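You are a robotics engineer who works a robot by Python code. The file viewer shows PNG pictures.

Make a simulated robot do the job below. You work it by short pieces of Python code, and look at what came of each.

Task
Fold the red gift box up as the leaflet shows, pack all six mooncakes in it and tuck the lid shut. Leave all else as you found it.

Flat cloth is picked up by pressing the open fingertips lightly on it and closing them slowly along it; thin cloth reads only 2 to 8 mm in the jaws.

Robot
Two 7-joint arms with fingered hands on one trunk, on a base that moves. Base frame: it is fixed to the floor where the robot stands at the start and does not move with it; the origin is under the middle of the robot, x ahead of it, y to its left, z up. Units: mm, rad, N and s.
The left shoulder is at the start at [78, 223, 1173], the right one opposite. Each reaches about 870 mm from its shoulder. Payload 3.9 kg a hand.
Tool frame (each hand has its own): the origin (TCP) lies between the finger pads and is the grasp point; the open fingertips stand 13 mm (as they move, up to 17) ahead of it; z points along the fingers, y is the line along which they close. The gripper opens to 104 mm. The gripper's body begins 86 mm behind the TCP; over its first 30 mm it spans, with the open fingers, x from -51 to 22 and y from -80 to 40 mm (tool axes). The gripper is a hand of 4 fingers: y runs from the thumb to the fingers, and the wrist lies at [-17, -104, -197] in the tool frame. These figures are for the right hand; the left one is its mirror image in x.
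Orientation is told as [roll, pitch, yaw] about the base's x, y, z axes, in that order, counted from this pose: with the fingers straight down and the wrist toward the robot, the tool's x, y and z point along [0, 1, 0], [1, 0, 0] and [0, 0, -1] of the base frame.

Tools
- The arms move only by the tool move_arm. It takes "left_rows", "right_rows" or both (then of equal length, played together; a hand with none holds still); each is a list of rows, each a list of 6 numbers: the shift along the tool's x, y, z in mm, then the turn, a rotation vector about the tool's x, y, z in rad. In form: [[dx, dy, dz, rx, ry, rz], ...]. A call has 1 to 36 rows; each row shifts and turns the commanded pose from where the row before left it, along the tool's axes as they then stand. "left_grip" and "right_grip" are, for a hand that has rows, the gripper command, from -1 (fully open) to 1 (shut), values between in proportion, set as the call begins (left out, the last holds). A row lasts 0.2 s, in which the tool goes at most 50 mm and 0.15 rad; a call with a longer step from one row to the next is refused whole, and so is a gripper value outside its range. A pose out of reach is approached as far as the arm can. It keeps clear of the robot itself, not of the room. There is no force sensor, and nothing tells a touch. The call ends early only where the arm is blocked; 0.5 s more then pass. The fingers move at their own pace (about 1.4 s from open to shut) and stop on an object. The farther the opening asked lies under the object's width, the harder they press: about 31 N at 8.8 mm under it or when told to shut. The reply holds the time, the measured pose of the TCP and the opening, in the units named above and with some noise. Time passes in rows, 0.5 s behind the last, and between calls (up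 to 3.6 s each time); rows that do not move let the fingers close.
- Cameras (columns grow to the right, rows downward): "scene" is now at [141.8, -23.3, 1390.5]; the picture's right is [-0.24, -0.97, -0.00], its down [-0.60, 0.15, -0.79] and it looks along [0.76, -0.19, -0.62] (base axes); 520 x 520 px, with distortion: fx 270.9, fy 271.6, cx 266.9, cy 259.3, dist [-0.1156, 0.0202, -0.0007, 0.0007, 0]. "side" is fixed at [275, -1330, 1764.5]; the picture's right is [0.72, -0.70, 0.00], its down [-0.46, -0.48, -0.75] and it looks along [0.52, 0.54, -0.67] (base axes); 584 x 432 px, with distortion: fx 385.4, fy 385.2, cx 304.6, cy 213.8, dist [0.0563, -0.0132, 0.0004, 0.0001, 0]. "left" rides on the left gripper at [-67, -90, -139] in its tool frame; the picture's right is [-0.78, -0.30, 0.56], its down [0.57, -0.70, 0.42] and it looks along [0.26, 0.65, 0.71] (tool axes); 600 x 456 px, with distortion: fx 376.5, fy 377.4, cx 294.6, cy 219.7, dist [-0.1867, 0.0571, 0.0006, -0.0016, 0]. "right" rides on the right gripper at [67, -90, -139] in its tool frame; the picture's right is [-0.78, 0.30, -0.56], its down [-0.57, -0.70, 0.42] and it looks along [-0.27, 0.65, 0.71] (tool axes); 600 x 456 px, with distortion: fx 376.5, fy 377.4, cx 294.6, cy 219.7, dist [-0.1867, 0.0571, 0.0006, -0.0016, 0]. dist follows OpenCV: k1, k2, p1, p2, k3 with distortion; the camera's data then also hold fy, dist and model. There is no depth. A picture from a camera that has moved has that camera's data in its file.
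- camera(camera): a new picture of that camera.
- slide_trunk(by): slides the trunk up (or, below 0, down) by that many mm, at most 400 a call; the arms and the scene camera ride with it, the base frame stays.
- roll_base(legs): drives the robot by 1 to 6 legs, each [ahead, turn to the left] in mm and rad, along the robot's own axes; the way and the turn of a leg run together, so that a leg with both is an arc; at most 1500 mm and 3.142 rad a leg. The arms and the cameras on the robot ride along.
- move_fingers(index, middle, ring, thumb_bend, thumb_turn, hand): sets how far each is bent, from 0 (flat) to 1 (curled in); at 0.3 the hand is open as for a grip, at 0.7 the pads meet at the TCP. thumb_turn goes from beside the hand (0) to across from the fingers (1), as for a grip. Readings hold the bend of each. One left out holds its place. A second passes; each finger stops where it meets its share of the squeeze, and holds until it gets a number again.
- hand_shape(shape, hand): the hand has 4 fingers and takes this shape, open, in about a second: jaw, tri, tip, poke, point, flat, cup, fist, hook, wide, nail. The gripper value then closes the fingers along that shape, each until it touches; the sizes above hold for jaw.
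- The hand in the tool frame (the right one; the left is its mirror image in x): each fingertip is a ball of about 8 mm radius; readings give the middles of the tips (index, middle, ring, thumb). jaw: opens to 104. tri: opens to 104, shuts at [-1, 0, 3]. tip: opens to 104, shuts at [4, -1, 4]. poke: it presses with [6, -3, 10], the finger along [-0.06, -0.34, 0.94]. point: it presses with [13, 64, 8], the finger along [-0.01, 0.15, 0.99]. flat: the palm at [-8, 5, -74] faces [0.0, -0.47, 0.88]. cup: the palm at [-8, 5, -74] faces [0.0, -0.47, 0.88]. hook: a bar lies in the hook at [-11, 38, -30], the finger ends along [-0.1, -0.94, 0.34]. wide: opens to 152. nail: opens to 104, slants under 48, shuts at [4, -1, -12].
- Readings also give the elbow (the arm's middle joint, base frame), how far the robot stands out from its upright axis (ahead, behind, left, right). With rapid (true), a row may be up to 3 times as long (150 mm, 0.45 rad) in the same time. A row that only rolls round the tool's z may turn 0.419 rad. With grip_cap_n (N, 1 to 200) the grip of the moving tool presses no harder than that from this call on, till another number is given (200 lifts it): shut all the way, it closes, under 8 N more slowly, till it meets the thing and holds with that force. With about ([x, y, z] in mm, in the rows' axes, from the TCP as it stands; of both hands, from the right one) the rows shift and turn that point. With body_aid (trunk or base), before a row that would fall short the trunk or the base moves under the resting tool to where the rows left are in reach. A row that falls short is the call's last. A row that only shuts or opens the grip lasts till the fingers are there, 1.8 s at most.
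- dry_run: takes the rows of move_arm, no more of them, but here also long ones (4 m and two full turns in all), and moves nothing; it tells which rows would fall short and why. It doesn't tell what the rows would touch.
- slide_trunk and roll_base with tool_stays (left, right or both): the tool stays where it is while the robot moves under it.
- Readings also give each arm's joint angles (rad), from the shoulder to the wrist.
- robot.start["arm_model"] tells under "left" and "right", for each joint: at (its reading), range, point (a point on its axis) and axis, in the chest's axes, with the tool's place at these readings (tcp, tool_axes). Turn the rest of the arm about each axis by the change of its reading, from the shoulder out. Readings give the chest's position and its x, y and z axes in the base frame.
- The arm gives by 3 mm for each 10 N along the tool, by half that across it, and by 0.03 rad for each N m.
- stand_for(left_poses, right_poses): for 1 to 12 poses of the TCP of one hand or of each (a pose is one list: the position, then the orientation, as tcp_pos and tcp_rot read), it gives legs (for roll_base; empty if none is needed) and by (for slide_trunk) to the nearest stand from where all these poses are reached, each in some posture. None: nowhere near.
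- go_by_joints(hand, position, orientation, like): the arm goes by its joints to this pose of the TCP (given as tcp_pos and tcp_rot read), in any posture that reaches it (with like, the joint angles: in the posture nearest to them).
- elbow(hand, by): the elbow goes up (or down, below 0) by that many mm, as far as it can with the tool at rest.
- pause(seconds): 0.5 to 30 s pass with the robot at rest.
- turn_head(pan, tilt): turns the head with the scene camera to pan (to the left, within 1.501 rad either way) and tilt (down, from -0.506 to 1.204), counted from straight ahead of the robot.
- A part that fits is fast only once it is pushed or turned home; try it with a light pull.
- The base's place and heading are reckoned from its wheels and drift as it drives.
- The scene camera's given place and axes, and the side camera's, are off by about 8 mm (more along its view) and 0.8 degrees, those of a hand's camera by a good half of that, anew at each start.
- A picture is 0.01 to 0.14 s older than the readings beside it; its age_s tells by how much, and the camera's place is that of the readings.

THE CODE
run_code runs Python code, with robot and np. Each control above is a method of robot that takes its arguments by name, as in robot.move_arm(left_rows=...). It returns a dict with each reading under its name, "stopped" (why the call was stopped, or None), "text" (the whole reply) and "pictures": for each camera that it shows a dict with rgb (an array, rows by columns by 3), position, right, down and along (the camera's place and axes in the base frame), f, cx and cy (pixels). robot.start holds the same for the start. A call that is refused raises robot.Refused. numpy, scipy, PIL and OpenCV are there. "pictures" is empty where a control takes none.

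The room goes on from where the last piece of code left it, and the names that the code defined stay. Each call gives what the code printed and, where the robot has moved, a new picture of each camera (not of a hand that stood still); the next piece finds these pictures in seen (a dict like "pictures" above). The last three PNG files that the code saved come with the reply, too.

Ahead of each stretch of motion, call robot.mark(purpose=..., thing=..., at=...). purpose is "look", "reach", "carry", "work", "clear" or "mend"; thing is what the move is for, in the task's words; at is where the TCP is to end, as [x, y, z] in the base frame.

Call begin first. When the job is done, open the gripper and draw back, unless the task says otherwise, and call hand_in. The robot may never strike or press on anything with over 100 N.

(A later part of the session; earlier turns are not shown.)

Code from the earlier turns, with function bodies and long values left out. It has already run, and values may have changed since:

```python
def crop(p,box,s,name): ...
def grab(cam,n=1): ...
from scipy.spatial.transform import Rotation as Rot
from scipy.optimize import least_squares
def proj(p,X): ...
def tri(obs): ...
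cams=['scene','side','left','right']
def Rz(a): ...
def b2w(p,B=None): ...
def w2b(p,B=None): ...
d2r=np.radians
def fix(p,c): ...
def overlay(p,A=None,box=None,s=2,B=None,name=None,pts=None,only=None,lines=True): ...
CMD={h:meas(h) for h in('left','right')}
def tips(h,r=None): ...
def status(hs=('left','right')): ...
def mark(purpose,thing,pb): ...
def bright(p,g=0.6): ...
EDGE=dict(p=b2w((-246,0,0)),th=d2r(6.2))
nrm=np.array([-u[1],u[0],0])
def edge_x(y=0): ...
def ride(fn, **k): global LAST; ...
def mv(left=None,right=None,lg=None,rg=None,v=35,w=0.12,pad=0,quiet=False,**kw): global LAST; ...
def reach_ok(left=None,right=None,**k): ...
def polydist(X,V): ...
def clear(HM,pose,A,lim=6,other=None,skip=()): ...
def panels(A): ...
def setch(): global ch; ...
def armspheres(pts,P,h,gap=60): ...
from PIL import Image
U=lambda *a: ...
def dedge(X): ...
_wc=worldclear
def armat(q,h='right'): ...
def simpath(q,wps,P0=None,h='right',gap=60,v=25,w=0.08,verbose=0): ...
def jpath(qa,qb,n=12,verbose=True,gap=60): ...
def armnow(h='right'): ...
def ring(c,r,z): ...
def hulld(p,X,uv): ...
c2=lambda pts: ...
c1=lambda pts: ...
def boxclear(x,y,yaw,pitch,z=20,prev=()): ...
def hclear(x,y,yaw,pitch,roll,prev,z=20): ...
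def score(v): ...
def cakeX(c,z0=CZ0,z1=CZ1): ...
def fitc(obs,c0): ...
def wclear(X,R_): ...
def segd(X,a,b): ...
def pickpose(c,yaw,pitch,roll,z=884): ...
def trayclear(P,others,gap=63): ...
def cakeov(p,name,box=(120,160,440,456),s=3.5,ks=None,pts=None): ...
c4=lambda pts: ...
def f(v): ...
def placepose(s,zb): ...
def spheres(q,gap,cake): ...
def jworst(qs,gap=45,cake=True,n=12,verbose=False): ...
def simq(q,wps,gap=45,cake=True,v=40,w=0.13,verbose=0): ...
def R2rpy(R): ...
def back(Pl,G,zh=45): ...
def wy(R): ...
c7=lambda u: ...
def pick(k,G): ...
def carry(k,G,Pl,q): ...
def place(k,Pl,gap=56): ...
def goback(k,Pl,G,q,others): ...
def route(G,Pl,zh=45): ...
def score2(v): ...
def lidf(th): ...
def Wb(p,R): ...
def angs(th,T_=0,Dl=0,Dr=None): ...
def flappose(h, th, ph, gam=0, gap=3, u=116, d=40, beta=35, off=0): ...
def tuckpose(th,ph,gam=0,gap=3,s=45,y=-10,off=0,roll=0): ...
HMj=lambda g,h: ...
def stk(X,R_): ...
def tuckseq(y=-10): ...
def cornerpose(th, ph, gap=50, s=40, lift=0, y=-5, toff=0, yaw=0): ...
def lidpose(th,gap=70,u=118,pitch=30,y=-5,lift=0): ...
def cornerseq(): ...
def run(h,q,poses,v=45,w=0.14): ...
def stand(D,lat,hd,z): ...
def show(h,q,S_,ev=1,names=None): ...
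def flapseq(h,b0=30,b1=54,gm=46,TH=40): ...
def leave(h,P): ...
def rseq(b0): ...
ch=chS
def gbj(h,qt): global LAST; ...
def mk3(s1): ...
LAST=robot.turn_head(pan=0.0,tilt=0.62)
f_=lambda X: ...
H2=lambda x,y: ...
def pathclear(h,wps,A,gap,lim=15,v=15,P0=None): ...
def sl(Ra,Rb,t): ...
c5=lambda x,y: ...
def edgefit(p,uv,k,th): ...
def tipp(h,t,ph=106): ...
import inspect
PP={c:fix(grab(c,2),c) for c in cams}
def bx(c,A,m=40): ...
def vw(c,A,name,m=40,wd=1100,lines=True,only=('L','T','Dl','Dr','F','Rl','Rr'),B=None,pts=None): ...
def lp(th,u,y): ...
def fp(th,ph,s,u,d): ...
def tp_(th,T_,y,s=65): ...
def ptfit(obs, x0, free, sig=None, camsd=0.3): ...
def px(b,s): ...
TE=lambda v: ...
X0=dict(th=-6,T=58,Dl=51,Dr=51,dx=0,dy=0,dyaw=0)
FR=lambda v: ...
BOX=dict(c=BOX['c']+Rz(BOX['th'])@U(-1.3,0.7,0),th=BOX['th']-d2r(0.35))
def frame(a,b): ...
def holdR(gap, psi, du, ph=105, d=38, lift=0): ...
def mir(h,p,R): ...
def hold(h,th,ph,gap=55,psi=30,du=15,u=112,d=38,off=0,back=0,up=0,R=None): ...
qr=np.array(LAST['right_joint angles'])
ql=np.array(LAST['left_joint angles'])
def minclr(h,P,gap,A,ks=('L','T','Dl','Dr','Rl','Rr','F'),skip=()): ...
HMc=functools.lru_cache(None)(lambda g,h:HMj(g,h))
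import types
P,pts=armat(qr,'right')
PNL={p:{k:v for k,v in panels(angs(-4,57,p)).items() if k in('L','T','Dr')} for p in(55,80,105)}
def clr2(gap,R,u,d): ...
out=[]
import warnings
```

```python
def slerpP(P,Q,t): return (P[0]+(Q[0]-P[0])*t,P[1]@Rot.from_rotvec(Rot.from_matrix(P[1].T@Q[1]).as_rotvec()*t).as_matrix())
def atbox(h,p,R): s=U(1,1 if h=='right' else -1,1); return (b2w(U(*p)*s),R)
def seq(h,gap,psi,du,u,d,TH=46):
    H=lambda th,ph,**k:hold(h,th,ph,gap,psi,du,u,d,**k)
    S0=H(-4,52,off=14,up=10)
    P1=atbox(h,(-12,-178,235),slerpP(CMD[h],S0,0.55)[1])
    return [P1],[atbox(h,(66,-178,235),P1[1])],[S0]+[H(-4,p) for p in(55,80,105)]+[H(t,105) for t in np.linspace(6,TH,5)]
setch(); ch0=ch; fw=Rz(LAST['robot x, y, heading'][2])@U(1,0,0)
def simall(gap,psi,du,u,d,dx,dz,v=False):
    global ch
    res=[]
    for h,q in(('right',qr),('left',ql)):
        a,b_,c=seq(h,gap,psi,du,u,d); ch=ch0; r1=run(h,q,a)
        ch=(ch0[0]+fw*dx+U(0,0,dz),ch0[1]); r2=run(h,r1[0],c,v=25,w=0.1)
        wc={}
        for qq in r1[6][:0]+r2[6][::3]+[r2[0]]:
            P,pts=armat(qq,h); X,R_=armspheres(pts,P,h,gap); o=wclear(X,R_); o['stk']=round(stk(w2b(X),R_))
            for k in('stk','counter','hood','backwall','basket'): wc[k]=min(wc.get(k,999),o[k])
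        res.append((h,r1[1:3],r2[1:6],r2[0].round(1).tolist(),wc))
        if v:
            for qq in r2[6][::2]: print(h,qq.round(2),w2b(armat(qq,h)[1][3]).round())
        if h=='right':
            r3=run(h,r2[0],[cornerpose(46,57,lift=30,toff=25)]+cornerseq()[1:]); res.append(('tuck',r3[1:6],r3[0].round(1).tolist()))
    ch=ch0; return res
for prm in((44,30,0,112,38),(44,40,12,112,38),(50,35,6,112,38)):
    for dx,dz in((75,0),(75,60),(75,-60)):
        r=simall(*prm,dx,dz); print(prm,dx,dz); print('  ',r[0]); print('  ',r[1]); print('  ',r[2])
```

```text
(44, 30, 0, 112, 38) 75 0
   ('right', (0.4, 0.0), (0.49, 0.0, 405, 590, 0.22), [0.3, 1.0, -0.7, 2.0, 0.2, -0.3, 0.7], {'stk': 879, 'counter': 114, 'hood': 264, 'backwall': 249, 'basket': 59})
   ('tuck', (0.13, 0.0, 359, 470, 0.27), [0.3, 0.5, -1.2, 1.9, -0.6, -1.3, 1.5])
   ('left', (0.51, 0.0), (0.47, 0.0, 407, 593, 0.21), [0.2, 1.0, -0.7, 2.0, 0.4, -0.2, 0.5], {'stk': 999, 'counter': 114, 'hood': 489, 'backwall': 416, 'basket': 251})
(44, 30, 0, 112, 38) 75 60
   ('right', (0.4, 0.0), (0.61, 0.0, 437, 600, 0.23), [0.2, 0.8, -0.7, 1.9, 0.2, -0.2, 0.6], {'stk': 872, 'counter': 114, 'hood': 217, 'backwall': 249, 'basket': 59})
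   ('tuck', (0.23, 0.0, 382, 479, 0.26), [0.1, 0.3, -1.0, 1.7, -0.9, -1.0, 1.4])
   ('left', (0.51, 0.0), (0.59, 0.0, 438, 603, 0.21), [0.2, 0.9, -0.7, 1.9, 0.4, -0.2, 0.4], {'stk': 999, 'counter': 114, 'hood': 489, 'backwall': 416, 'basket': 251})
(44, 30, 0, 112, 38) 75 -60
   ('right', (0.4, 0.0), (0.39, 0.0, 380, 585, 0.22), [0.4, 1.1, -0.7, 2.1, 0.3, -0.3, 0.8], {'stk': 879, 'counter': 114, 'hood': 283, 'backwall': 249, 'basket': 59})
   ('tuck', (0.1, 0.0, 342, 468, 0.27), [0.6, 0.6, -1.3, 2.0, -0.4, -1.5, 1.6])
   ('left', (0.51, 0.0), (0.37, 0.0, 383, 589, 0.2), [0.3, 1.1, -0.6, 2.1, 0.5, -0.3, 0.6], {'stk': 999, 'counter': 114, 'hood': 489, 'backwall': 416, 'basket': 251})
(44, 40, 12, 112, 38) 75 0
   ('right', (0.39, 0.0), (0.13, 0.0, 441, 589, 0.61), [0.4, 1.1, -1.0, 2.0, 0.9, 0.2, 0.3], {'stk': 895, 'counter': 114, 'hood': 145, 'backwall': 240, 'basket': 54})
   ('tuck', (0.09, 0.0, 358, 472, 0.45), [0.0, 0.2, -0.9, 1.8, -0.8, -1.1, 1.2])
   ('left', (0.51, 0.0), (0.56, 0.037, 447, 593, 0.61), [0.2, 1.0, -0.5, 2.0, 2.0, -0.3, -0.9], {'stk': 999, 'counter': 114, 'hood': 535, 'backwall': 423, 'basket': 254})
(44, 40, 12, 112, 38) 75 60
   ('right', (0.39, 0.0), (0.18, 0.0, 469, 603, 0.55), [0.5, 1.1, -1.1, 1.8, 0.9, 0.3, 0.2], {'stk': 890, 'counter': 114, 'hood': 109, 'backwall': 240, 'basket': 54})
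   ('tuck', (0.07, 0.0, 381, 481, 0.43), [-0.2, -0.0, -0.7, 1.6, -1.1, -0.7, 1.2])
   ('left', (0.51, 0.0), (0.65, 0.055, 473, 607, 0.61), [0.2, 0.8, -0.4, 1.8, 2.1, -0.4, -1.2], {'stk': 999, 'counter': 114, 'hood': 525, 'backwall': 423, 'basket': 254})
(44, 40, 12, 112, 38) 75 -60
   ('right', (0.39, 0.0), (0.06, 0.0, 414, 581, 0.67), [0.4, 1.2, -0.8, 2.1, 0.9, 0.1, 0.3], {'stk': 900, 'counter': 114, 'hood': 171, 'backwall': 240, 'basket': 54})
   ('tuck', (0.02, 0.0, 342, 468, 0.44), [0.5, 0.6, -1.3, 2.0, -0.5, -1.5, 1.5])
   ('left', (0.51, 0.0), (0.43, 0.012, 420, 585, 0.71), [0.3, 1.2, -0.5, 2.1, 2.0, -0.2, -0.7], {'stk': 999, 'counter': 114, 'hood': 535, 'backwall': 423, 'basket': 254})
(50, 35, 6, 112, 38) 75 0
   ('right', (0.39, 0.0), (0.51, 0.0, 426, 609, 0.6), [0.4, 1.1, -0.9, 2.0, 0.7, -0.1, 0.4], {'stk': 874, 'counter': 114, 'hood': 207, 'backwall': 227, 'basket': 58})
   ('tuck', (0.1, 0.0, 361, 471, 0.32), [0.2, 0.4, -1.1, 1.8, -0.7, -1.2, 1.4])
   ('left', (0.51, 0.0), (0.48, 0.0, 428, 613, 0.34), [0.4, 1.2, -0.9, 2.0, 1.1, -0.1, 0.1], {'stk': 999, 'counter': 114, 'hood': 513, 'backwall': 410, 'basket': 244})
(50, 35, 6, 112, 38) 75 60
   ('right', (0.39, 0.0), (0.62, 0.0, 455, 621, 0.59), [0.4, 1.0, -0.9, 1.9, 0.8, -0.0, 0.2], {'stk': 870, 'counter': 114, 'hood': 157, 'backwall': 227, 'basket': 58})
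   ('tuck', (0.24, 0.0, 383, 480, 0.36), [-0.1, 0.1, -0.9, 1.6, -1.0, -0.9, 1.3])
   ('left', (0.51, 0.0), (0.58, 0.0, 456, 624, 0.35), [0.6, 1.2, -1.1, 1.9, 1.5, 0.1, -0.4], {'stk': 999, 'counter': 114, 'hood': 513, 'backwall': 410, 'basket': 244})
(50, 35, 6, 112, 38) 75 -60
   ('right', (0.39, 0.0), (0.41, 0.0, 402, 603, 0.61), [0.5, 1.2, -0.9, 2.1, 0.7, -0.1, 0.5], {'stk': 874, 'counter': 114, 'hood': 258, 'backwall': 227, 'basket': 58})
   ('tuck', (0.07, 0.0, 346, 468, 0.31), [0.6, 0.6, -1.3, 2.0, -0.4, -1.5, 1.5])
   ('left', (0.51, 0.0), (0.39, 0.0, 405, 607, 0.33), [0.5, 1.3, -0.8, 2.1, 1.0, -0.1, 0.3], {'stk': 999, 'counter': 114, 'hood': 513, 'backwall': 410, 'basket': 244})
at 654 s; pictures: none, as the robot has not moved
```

```python
GAP=44; DX=68
HH=lambda h,th,ph,**k:hold(h,th,ph,GAP,30,0,114,38,**k)
A0=angs(-4.2,57,52)
def first(h):
    S0=HH(h,-4,52,off=10,up=4); Pre=(S0[0]-S0[1][:,2]*52,S0[1]); P2=(Pre[0]-fw*DX,Pre[1])
    return [atbox(h,(-16,-140,218),slerpP(CMD[h],P2,0.55)[1]),P2],Pre,S0
def wcl(h,qs,gap):
    wc={}
    for qq in qs:
        P,pts=armat(qq,h); X,R_=armspheres(pts,P,h,gap); o=wclear(X,R_); o['stk']=round(stk(X,R_))
        for k in('stk','counter','hood','basket','sticks'): wc[k]=min(wc.get(k,999),o[k])
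    return wc
for h,q in(('right',qr),('left',ql)):
    ch=ch0; a,Pre,S0=first(h); r1=run(h,q,a); print(h,w2b(a[1][0]).round(),r1[1:6],pathclear(h,a,A0,GAP,30),wcl(h,r1[6],GAP))
    print(' drive',pathclear(h,[Pre],A0,GAP,40,P0=a[1]),' in',pathclear(h,[S0],A0,GAP,20,P0=Pre))
    ch=(ch0[0]+fw*DX,ch0[1]); c=[S0]+[HH(h,-4,p) for p in(55,80,105)]+[HH(h,t,105) for t in np.linspace(6,48,5)]
    r2=run(h,r1[0],c,25,0.1); print(' ',r2[1:6],r2[0].round(2),wcl(h,r2[6],GAP))
    for t in(-4,20,48): print('  ',t,clear(HMc(GAP,h),HH(h,t,105),angs(t,57,105),12))
ch=ch0
```

```text
right [  49. -161.  238.] (0.4, 0.0, 412, 610, 0.32) {'Dr': (1, 'middletip', [14.0, -150.0, 227.0]), 'T': (19, 'indextip', [45.0, -160.0, 236.0]), 'L': (24, 'indextip', [49.0, -161.0, 238.0])} {'stk': 45, 'counter': 135, 'hood': 232, 'basket': 53, 'sticks': 25}
 drive {'L': (15, 'indextip', [76.0, -161.0, 238.0]), 'T': (18, 'indextip', [63.0, -161.0, 238.0]), 'Dr': (14, 'indextip', [63.0, -161.0, 238.0])}  in {'Dr': (10, 'thumbtip', [99.0, -140.0, 194.0])}
  (0.52, 0.0, 408, 604, 0.26) [ 0.2  0.9 -0.7  2.   0.1 -0.2  0.8] {'stk': 43, 'counter': 112, 'hood': 241, 'basket': 57, 'sticks': 43}
   -4 indextip/L 0, thumbtip/Dr 1, index/L 6, middletip/L 8, thumb/Dr 9, thenar/T 10, thumb/T 11
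   20 indextip/L 0, thumbtip/Dr 1, index/L 6, middletip/L 8, thumb/Dr 9, thenar/T 9, thumb/T 10
   48 indextip/L 0, thumbtip/Dr 1, index/L 6, middletip/L 9, thumb/Dr 9, thenar/T 9, thumb/T 10
left [ 49. 161. 238.] (0.51, 0.0, 409, 614, 0.29) {'Dl': (1, 'middletip', [14.0, 150.0, 227.0]), 'T': (19, 'indextip', [45.0, 160.0, 236.0]), 'L': (24, 'indextip', [49.0, 161.0, 238.0])} {'stk': 266, 'counter': 135, 'hood': 486, 'basket': 254, 'sticks': 249}
 drive {'L': (15, 'indextip', [76.0, 161.0, 238.0]), 'T': (18, 'indextip', [63.0, 161.0, 238.0]), 'Dl': (14, 'indextip', [63.0, 161.0, 238.0])}  in {'Dl': (10, 'thumbtip', [99.0, 140.0, 194.0])}
  (0.5, 0.0, 411, 608, 0.22) [ 0.2  1.  -0.7  2.   0.3 -0.2  0.6] {'stk': 265, 'counter': 112, 'hood': 488, 'basket': 250, 'sticks': 256}
   -4 indextip/L 0, thumbtip/Dl 1, index/L 6, middletip/L 8, thumb/Dl 9, thenar/T 10, thumb/T 11
   20 indextip/L 0, thumbtip/Dl 1, index/L 6, middletip/L 8, thumb/Dl 9, thenar/T 9, thumb/T 10
   48 indextip/L 0, thumbtip/Dl 1, index/L 6, middletip/L 9, thumb/Dl 9, thenar/T 9, thumb/T 10
at 654 s; pictures: none, as the robot has not moved
```

```python
def first(h,via=(-15,-135,240),ap=62):
    S0=HH(h,-4,52,off=10,up=4); Pre=(S0[0]-S0[1][:,2]*ap,S0[1]); P2=(Pre[0]-fw*DX,Pre[1])
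    return [atbox(h,via,slerpP(CMD[h],P2,0.62)[1]),P2],Pre,S0
for via in((-15,-135,240),(-15,-145,250),(-20,-155,245)):
  for h,q in(('right',qr),('left',ql)):
    ch=ch0; a,Pre,S0=first(h,via); r1=run(h,q,a); print(via,h,w2b(a[1][0]).round(),r1[1:6],pathclear(h,a,A0,GAP,30),wcl(h,r1[6],GAP))
    print(' drive',pathclear(h,[Pre],A0,GAP,40,P0=a[1]))
```

```text
(-15, -135, 240) right [  53. -165.  246.] (0.4, 0.0, 410, 613, 0.3) {'Dr': (9, 'ringtip', [8.0, -145.0, 242.0]), 'T': (18, 'indextip', [30.0, -155.0, 244.0]), 'L': (27, 'indextip', [53.0, -165.0, 246.0])} {'stk': 49, 'counter': 137, 'hood': 224, 'basket': 55, 'sticks': 28}
 drive {'L': (22, 'indextip', [66.0, -165.0, 246.0]), 'T': (23, 'indextip', [66.0, -165.0, 246.0]), 'Dr': (23, 'indextip', [66.0, -165.0, 246.0])}
(-15, -135, 240) left [ 53. 165. 246.] (0.51, 0.0, 408, 617, 0.28) {'Dl': (9, 'ringtip', [6.0, 144.0, 242.0]), 'T': (19, 'indextip', [37.0, 158.0, 245.0]), 'L': (27, 'indextip', [53.0, 165.0, 246.0])} {'stk': 266, 'counter': 137, 'hood': 484, 'basket': 254, 'sticks': 248}
 drive {'L': (22, 'indextip', [66.0, 165.0, 246.0]), 'T': (23, 'indextip', [66.0, 165.0, 246.0]), 'Dl': (23, 'indextip', [66.0, 165.0, 246.0])}
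(-15, -145, 250) right [  53. -165.  246.] (0.4, 0.0, 409, 613, 0.29) {'Dr': (13, 'middle', [-14.0, -123.0, 221.0]), 'T': (21, 'indextip', [41.0, -162.0, 247.0]), 'L': (27, 'indextip', [53.0, -165.0, 246.0])} {'stk': 49, 'counter': 138, 'hood': 224, 'basket': 56, 'sticks': 28}
 drive {'L': (22, 'indextip', [66.0, -165.0, 246.0]), 'T': (23, 'indextip', [66.0, -165.0, 246.0]), 'Dr': (23, 'indextip', [66.0, -165.0, 246.0])}
(-15, -145, 250) left [ 53. 165. 246.] (0.51, 0.0, 407, 617, 0.26) {'Dl': (14, 'middle', [-14.0, 123.0, 221.0]), 'T': (21, 'indextip', [42.0, 162.0, 247.0]), 'L': (27, 'indextip', [53.0, 165.0, 246.0])} {'stk': 267, 'counter': 138, 'hood': 484, 'basket': 256, 'sticks': 250}
 drive {'L': (22, 'indextip', [66.0, 165.0, 246.0]), 'T': (23, 'indextip', [66.0, 165.0, 246.0]), 'Dl': (23, 'indextip', [66.0, 165.0, 246.0])}
(-20, -155, 245) right [  53. -165.  246.] (0.4, 0.0, 408, 613, 0.3) {'Dr': (16, 'middle', [-17.0, -129.0, 218.0]), 'T': (22, 'indextip', [53.0, -165.0, 246.0]), 'L': (27, 'indextip', [53.0, -165.0, 246.0])} {'stk': 47, 'counter': 138, 'hood': 224, 'basket': 55, 'sticks': 27}
 drive {'L': (22, 'indextip', [66.0, -165.0, 246.0]), 'T': (23, 'indextip', [66.0, -165.0, 246.0]), 'Dr': (23, 'indextip', [66.0, -165.0, 246.0])}
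(-20, -155, 245) left [ 53. 165. 246.] (0.51, 0.0, 406, 617, 0.28) {'Dl': (17, 'middle', [-17.0, 129.0, 218.0]), 'T': (22, 'indextip', [53.0, 165.0, 246.0]), 'L': (27, 'indextip', [53.0, 165.0, 246.0])} {'stk': 268, 'counter': 137, 'hood': 485, 'basket': 256, 'sticks': 250}
 drive {'L': (22, 'indextip', [66.0, 165.0, 246.0]), 'T': (23, 'indextip', [66.0, 165.0, 246.0]), 'Dl': (23, 'indextip', [66.0, 165.0, 246.0])}
at 654 s; pictures: none, as the robot has not moved
```

```python
FL={h:first(h,(-22,-156,247),58) for h in('left','right')}
ok=reach_ok(left=FL['left'][0],right=FL['right'][0]); print(ok)
```

```text
True
at 654 s; pictures: scene, side
```

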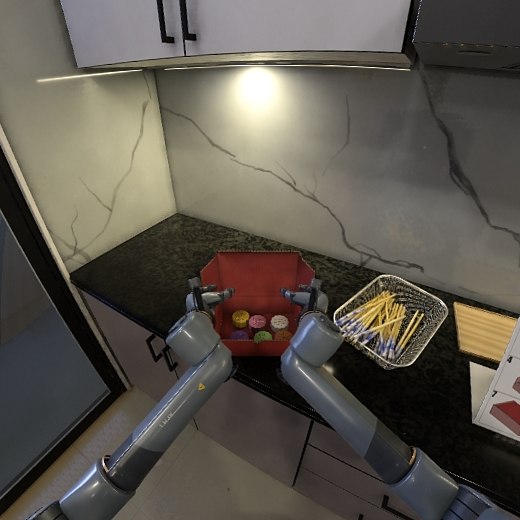

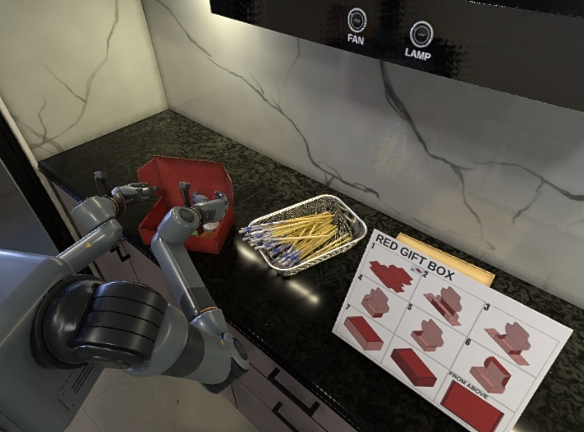

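```python
mark('mend','dust flaps and lid of the gift box',w2b(FL['right'][1][0]))
mv(left=FL['left'][0],right=FL['right'][0],v=35,w=0.13)
armnow('left'); armnow('right')
ride(robot.roll_base,legs=[[DX,0]]); print(LAST['text'][:300]); status()
PP={c:fix(grab(c,2),c) for c in cams}
vw('scene',A0,'a.png'); vw('side',A0,'b.png')
im=Image.new('RGB',(1800,684))
for i,c in enumerate(('left','right')): im.paste(overlay(bright(PP[c],0.8),A0,None,1.5,None,None,None,('L','T','Dl','Dr','F','Rl','Rr','B')),(900*i,0))
im.save('c.png')
```

```text
left tcp [ 52.2 163.4 241.5] err [ 1.  -0.2 -1.2] [ 0.2  0.1 -0.6] gap 42.8 tips [[72.5, 140.8, 239.7], [80.3, 156.0, 229.2], [88.4, 173.8, 221.8], [25.4, 176.6, 242.5]] elbow [-318.  333.  392.]
right tcp [  51.7 -162.1  242. ] err [ 0.6  1.4 -0.7] [-0.  -0.3  0.1] gap 42.6 tips [[72.4, -140.7, 239.9], [80.0, -154.9, 230.3], [88.4, -173.4, 221.9], [24.5, -175.4, 243.3]] elbow [-316. -360.  389.]
left [ 603.2 -266.3 1103.5] [1.19, 0.76, -0.74, 0.93, 1.75, -1.3, -0.02] elbow [200.7, -328.2, 1254.4] gap 42.8 {'box': 10, 'leaf': 737, 'basket': 351, 'counter': 210, 'backwall': 467, 'hood': 504, 'sticks': 356}
right [ 781.5 -538.7 1104. ] [1.19, 0.75, -0.77, 1.0, 1.74, -1.25, 0.05] elbow [583.0, -906.1, 1251.3] gap 42.6 {'box': 9, 'leaf': 235, 'basket': 145, 'counter': 210, 'backwall': 270, 'hood': 227, 'sticks': 124}
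None [154.2, -770.8, 0.578] [163.4, -766.9, 1283.5]
clock: 659.3
left_tcp_pos: [661.6, -228.3, 1100.8]
left_tcp_rot: [-0.557, 0.122, 0.074]
left_finger_gap: 42.8
left_shape: jaw
left_bend: [0.54, 0.54, 0.54, 0.53, 1.0]
left_fingertips: [[-9.1, 28.9, 3.7], [11.0, 29.4, 3.7], [31.5, 28.5, -0.1], [-0.1, -29.7, 3.0]]
left_joint angles: [1.189, 0.756, -0.
left tcp [121.9 163.1 238.8] err [ 1.  -0.1 -1.2] [ 0.2  0.1 -0.6] gap 42.8 tips [[142.4, 140.6, 236.9], [150.0, 155.9, 226.3], [157.8, 173.8, 218.9], [95.0, 176.1, 239.9]] elbow [-250.  334.  391.]
right tcp [ 122.6 -163.8  238.9] err [ 0.6  1.4 -0.7] [-0.  -0.3  0.2] gap 42.6 tips [[143.4, -142.5, 236.7], [150.9, -156.7, 227.1], [159.2, -175.2, 218.7], [95.3, -177.0, 240.3]] elbow [-248. -359.  392.]
at 659 s; pictures: scene, right, left, side, a.png, b.png, c.png
```

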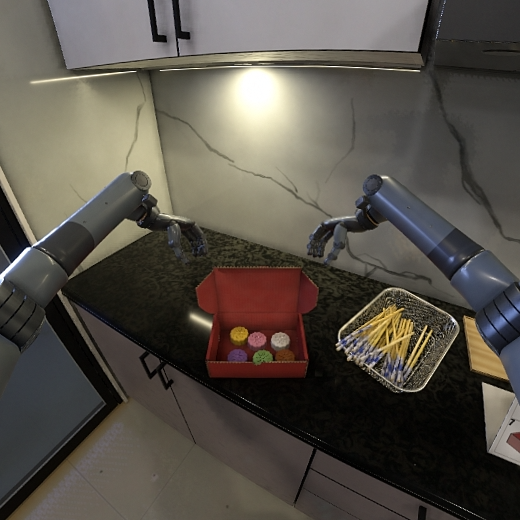

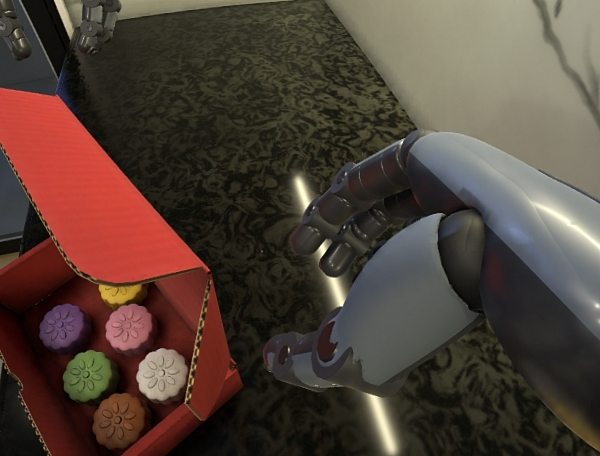

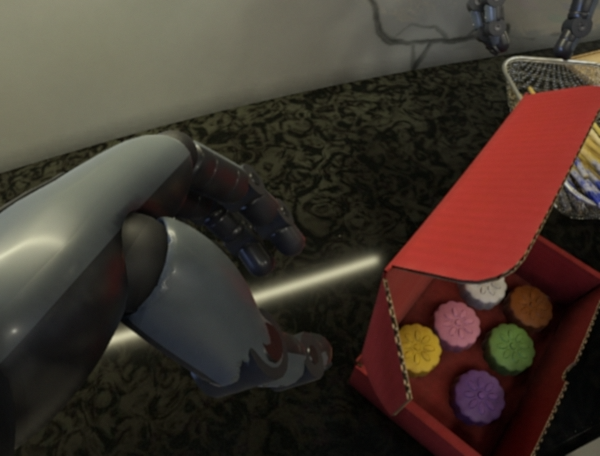

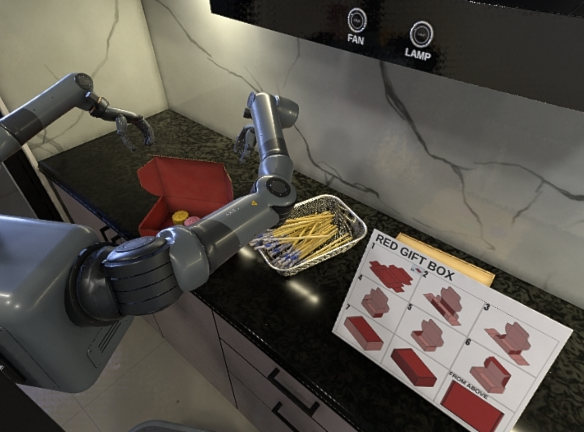

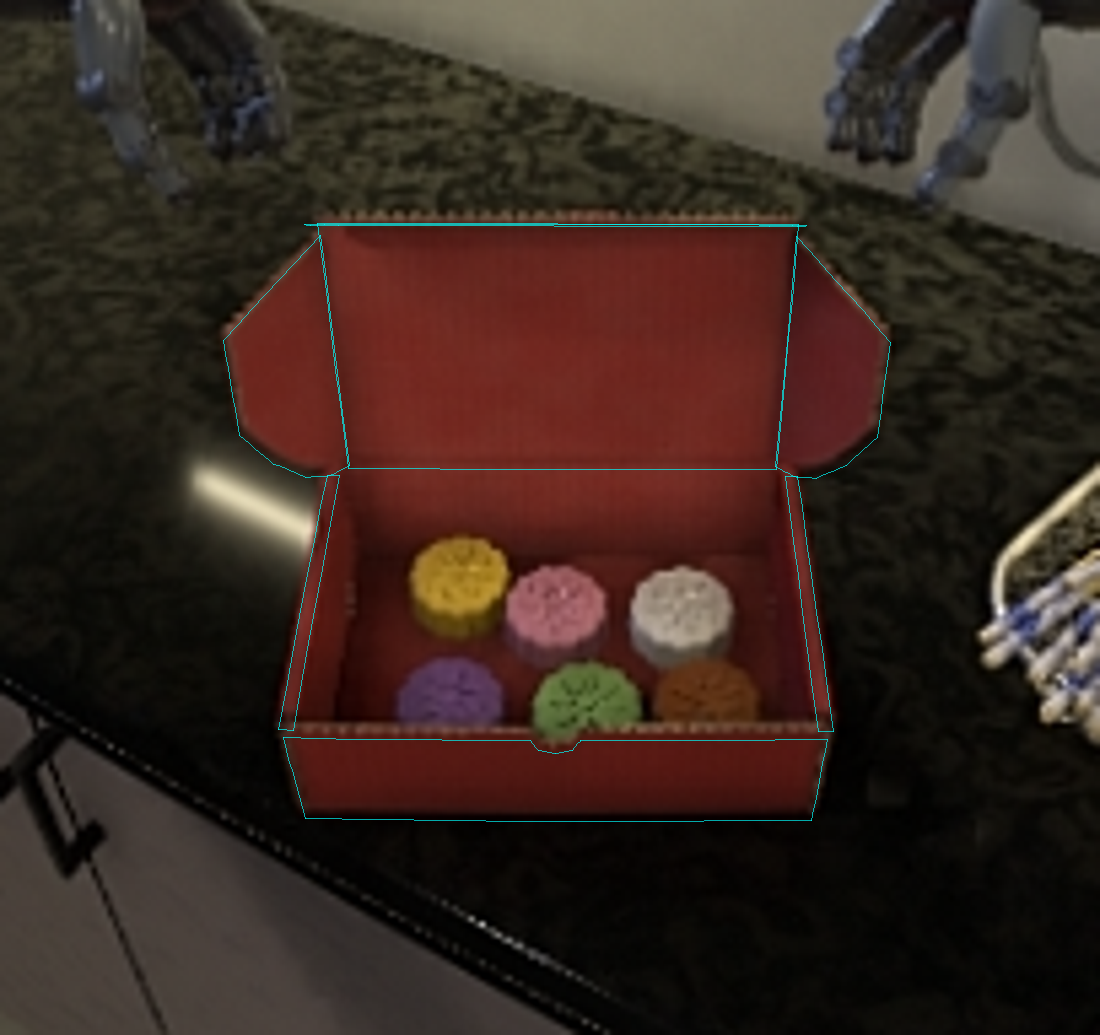

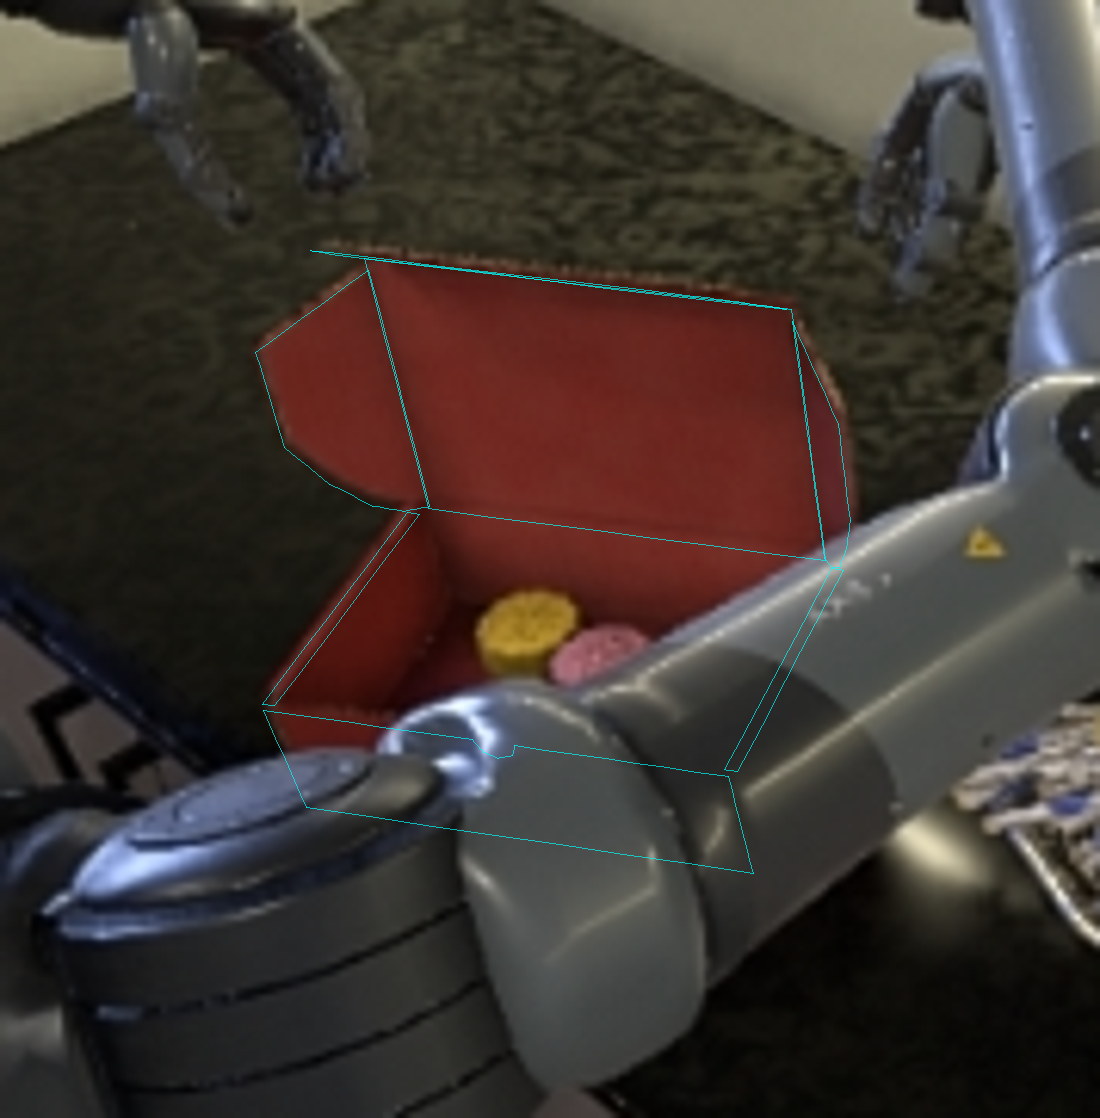

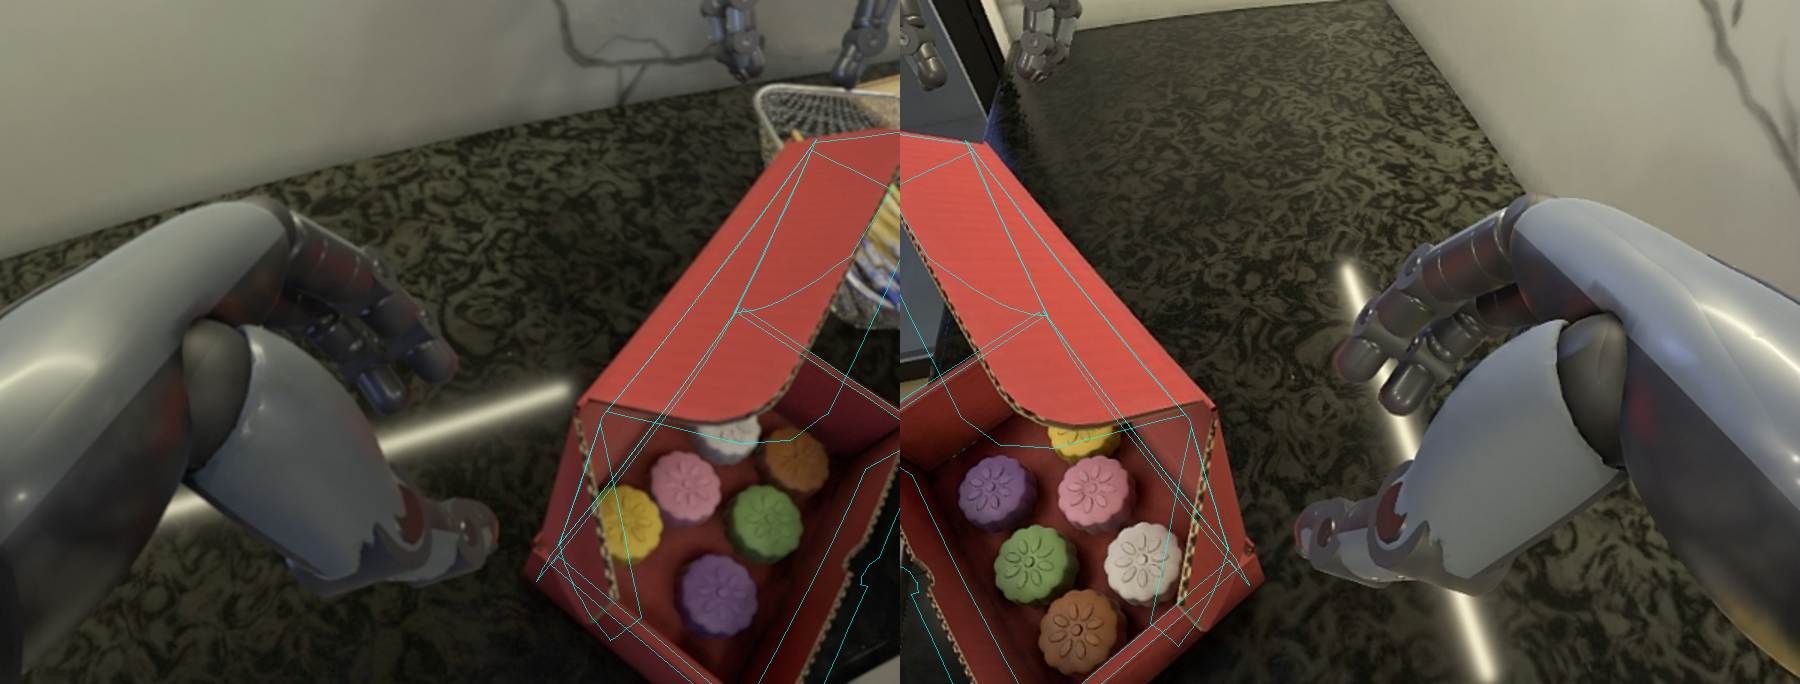

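```python
crop(bright(PP['right'],0.8),(0,70,270,456),3.6,'a.png'); crop(bright(PP['left'],0.8),(330,70,600,456),3.6,'b.png')
```

```text
at 659 s; pictures: a.png, b.png
```

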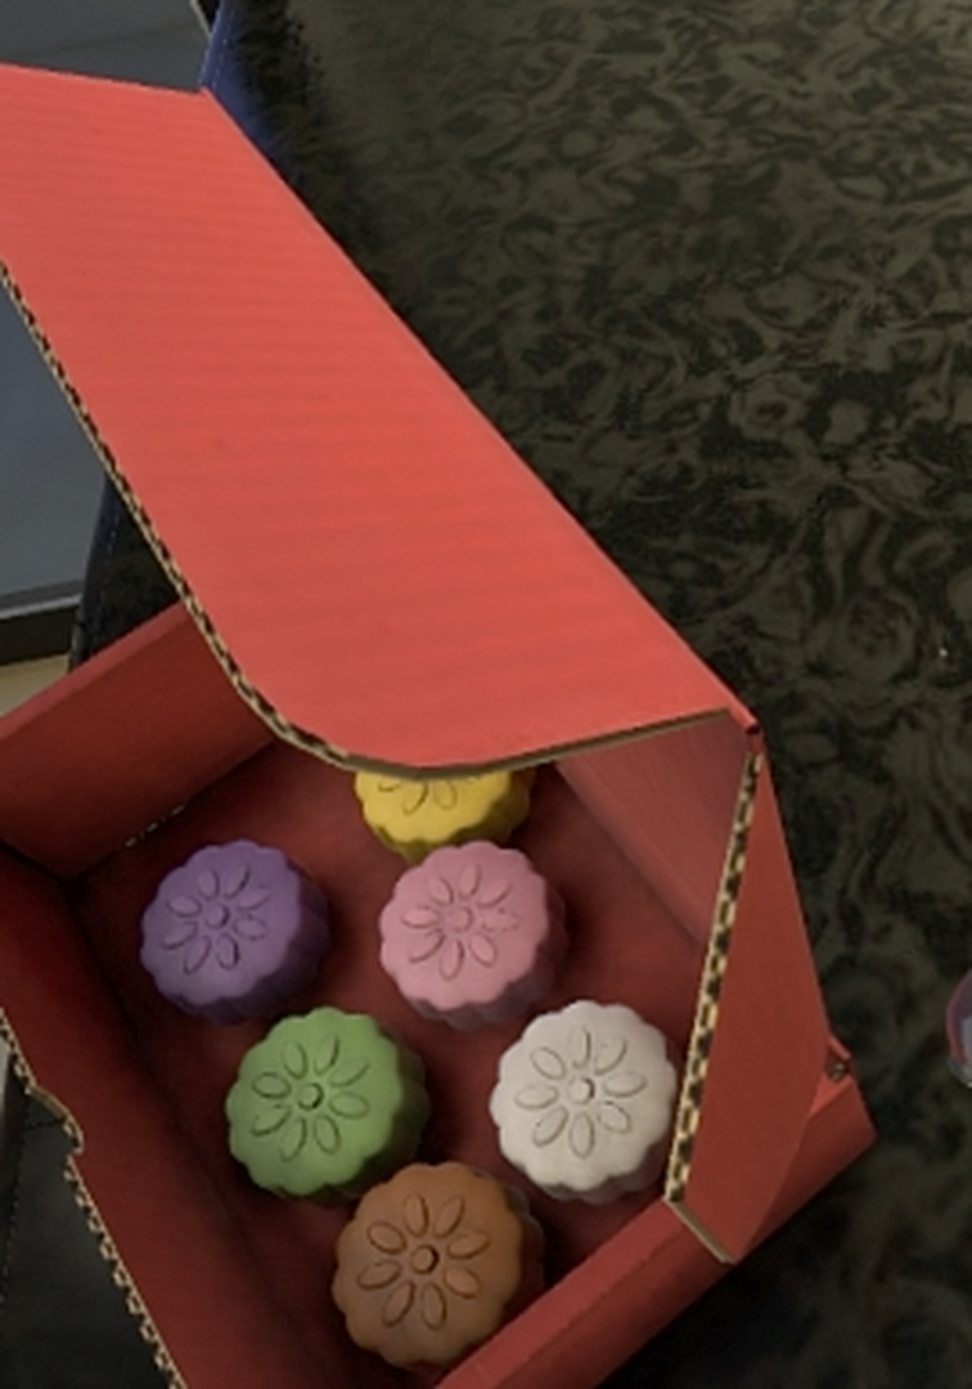

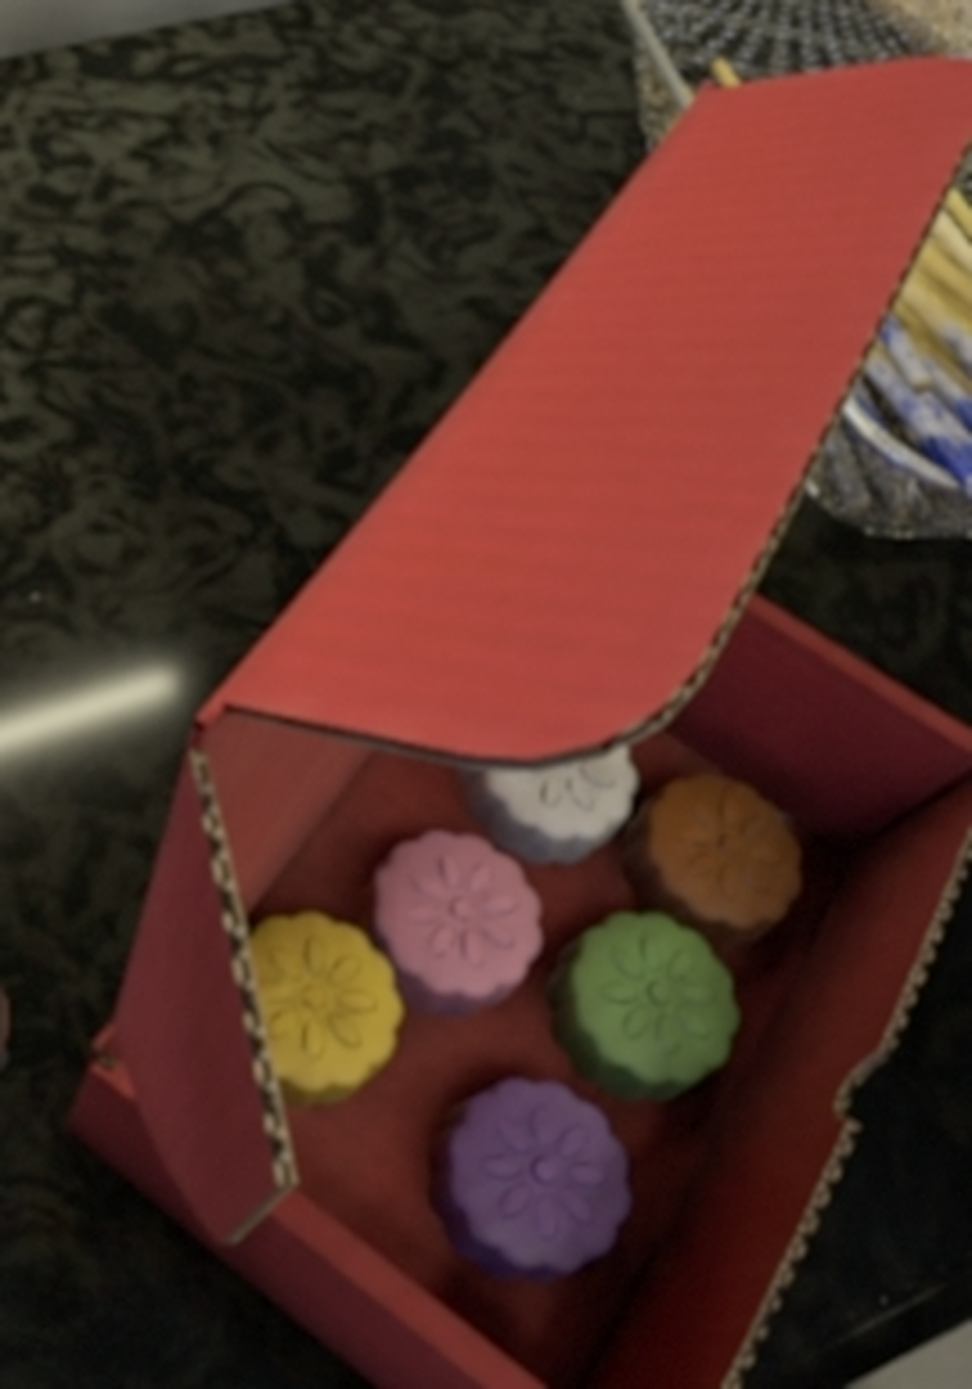

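```python
rp=px((0,70),3.6); lq=px((330,70),3.6)
LC=lambda s:(lambda v:lp(v['th'],154.5,113*s))
TCn=lambda s:(lambda v:lp(v['th'],155.5,110*s))
FC=lambda s,u,d:(lambda v:fp(v['th'],v['Dl' if s>0 else 'Dr'],s,u,d))
obs=[('right',rp(752,727),LC(-1)),('right',rp(203,95),TCn(1)),('right',rp(675,1203),FC(-1,123.5,63.5)),('right',rp(728,1260),FC(-1,66.5,63.5)),('right',rp(60,370),TE),('right',rp(180,585),TE),('right',rp(10,1045),FR),('right',rp(140,1315),FR),('right',rp(875,1137),lambda v:U(80.5,-125.5,-1)),
('left',lq(203,722),LC(1)),('left',lq(708,88),TCn(-1)),('left',lq(289,1187),FC(1,123.5,63.5)),('left',lq(232,1243),FC(1,66.5,63.5)),('left',lq(900,285),TE),('left',lq(780,530),TE),('left',lq(930,940),FR),('left',lq(775,1290),FR),('left',lq(68,1125),lambda v:U(80.5,125.5,-1))]
v=ptfit(obs,X0,list(X0),camsd=0.2)
for k,(a,b_) in dict(Rtop=(rp(752,727),lq(712,88)),Ltop=(rp(203,95),lq(203,722))).items():
    X,e=tri([(PP['right'],U(*a)),(PP['left'],U(*b_))]); print(k,w2b(X),e)
print(lp(-4.2,154.5,113))
```

```text
{'th': (-3.9, 0.2), 'T': (57.2, 0.8), 'Dl': (52.1, 0.6), 'Dr': (51.3, 0.6), 'dx': (12.3, 0.7), 'dy': (-1.3, 0.6), 'dyaw': (0.5, 0.1)} cam [ 0.1 -0.4  0.4 -0.5] res [ 1.  -2.3 -2.7 -4.3 -0.1  0.8 -0.6  2.9  0.2 -1.3 -0.5 -0.8  1.9  2.1 -0.9 -3.3  3.2 -5.4  1.1  0.9 -0.4  3.2  1.4  0.2  0.2  0.3 -4.4  2.2  0.5 -1.9  2.2
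 -2.6]
Rtop [ 102.7 -111.   220.2] [array([ 1. , -0.9]), array([0.7, 0.5])]
Ltop [100.5 111.7 220.9] [array([ 0.8, -0.6]), array([1.2, 1. ])]
[ 91.7 113.  227.3]
at 659 s; pictures: none, as the robot has not moved
```

```python
def ptfit(obs,x0,free,camsd=0.25,possd=2.0,quiet=False):
    cs=sorted({o[0] for o in obs}); nf=len(free)
    def res(x):
        v=dict(x0); v.update(zip(free,x)); B=dict(c=BOX['c']+Rz(BOX['th'])@U(v['dx'],v['dy'],v.get('dz',0)),th=BOX['th']+d2r(v['dyaw'])); r=[]
        e={c:x[nf+6*i:nf+6*i+6] for i,c in enumerate(cs)}
        def pr(c,X):
            p=PP[c]; X=np.atleast_2d(b2w(X,B)); return proj(p,(X-p['position']-e[c][3:]*possd)@Rot.from_rotvec(d2r(1)*camsd*e[c][:3]).as_matrix().T+p['position'])
        for c,uv,fn in obs:
            X=fn(v); uv=U(*uv)
            if isinstance(X,tuple):
                q=pr(c,X[0]+np.linspace(0,1,41)[:,None]*(X[1]-X[0])); i=min(max(np.linalg.norm(q-uv,axis=1).argmin(),1),39); t=q[i+1]-q[i-1]
                r.append((uv-q[i])@U(-t[1],t[0])/np.linalg.norm(t))
            else: r+=list(pr(c,X)[0]-uv)
        return np.r_[r,x[nf:]]
    s=least_squares(res,np.r_[[x0[k] for k in free],np.zeros(6*len(cs))]+1e-3)
    v=dict(x0); v.update(zip(free,s.x)); sd=np.sqrt(np.diag(np.linalg.pinv(s.jac.T@s.jac)))
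    print({k:(round(float(v[k]),1),round(float(e),1)) for k,e in zip(free,sd)})
    if not quiet: print(' cam',{c:(s.x[nf+6*i:nf+6*i+3]*camsd,Rz(BOX['th']).T@s.x[nf+6*i+3:nf+6*i+6]*possd) for i,c in enumerate(cs)},'\n res',s.fun[:-6*len(cs)].round(1))
    return v
X1={**X0,'dz':0}
v=ptfit(obs,X1,list(X1))
for c in('left','right'): ptfit([o for o in obs if o[0]==c],X1,['th','T','Dl' if c=='left' else 'Dr','dx','dy','dz','dyaw'],possd=0.01)
for c,h in(('left','right'),('right','left')):
    im=overlay(PP[c],A0,(440,0,600,100) if c=='left' else (0,0,160,100),6,None,'a.png' if c=='left' else 'b.png',b2w(tips(h)),None,False)
```

```text
{'th': (-5.0, 0.3), 'T': (60.0, 0.9), 'Dl': (50.6, 0.6), 'Dr': (50.3, 0.6), 'dx': (8.3, 1.9), 'dy': (-1.4, 1.6), 'dyaw': (0.6, 0.2), 'dz': (-8.6, 1.6)}
 cam {'left': (array([-0.2, -0.1, -0. ]), array([-0.7,  2. ,  1. ])), 'right': (array([0.1, 0.2, 0.1]), array([ 0.7, -2. , -1. ]))} 
 res [ 0.1 -0.1 -0.7 -0.7  0.9 -0.8 -1.1  1.6  0.8 -0.6 -0.8 -1.3 -0.6  1.3  0.1 -0.   0.7 -0.8 -0.4 -0.9  0.5  1.6  0.5 -0.6 -0.6 -0.7  0.   1.3]
{'th': (-5.0, 0.4), 'T': (60.2, 1.4), 'Dl': (50.5, 0.7), 'dx': (9.2, 2.1), 'dy': (-3.7, 1.0), 'dz': (-9.9, 1.2), 'dyaw': (0.6, 0.3)}
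 cam {'left': (array([-0.2, -0.1,  0. ]), array([-0.,  0.,  0.]))} 
 res [ 0.3 -0.1  0.6 -0.4 -0.4 -1.1  0.5  1.4  0.6 -0.5 -0.7 -0.7  0.2  1.3]
{'th': (-5.1, 0.4), 'T': (59.8, 1.2), 'Dr': (50.2, 0.7), 'dx': (6.7, 2.1), 'dy': (0.8, 1.0), 'dz': (-7.3, 1.1), 'dyaw': (0.7, 0.3)}
 cam {'right': (array([ 0. ,  0.1, -0. ]), array([ 0.,  0., -0.]))} 
 res [-0.2 -0.3 -0.8 -0.5  0.8 -0.9 -1.1  1.6  0.7 -0.6 -0.7 -1.2 -0.5  1.4]
at 659 s; pictures: a.png, b.png
```

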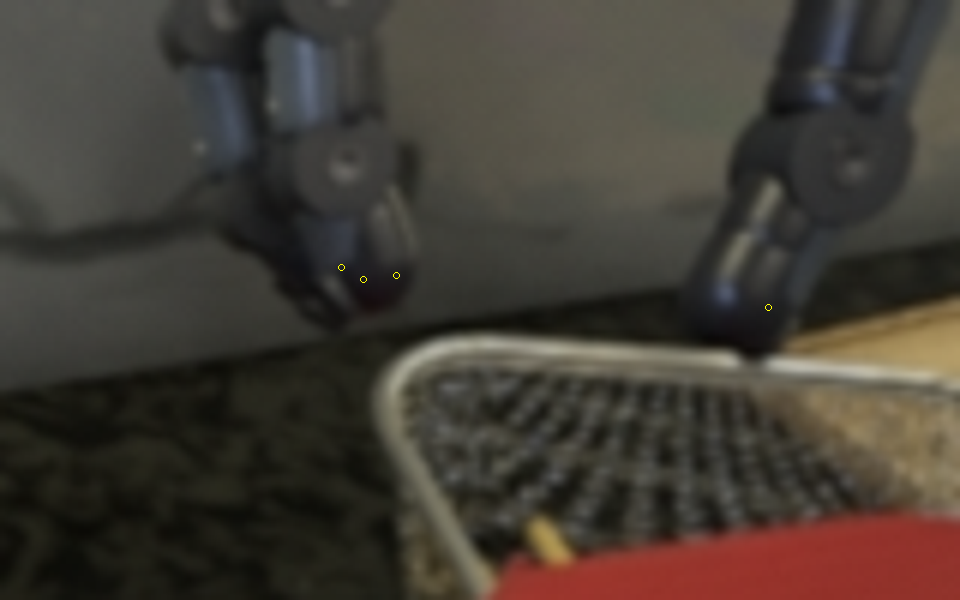

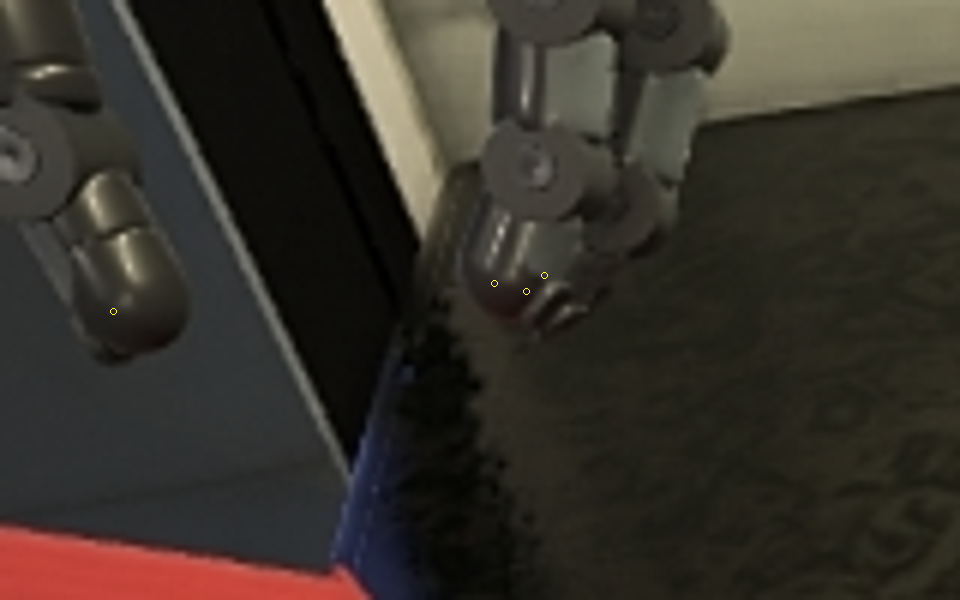

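```python
old=PP; PP={c:fix(grab(c,2),c) for c in cams}
for c in cams: print(c,(PP[c]['position']-old[c]['position']).round(1),np.degrees(np.cross(old[c]['along'],PP[c]['along'])).round(2))
r=robot.camera(camera='right'); print(r['text'][:900])
crop(bright(PP['right'],0.8),(0,70,270,456),3.6,'a.png'); crop(bright(PP['left'],0.8),(330,70,600,456),3.6,'b.png')
```

```text
scene [0. 0. 0.] [0. 0. 0.]
side [0. 0. 0.] [0. 0. 0.]
left [0. 0. 0.] [0. 0. 0.]
right [0. 0. 0.] [0. 0. 0.]
taken
at 659 s; pictures: a.png, b.png
```

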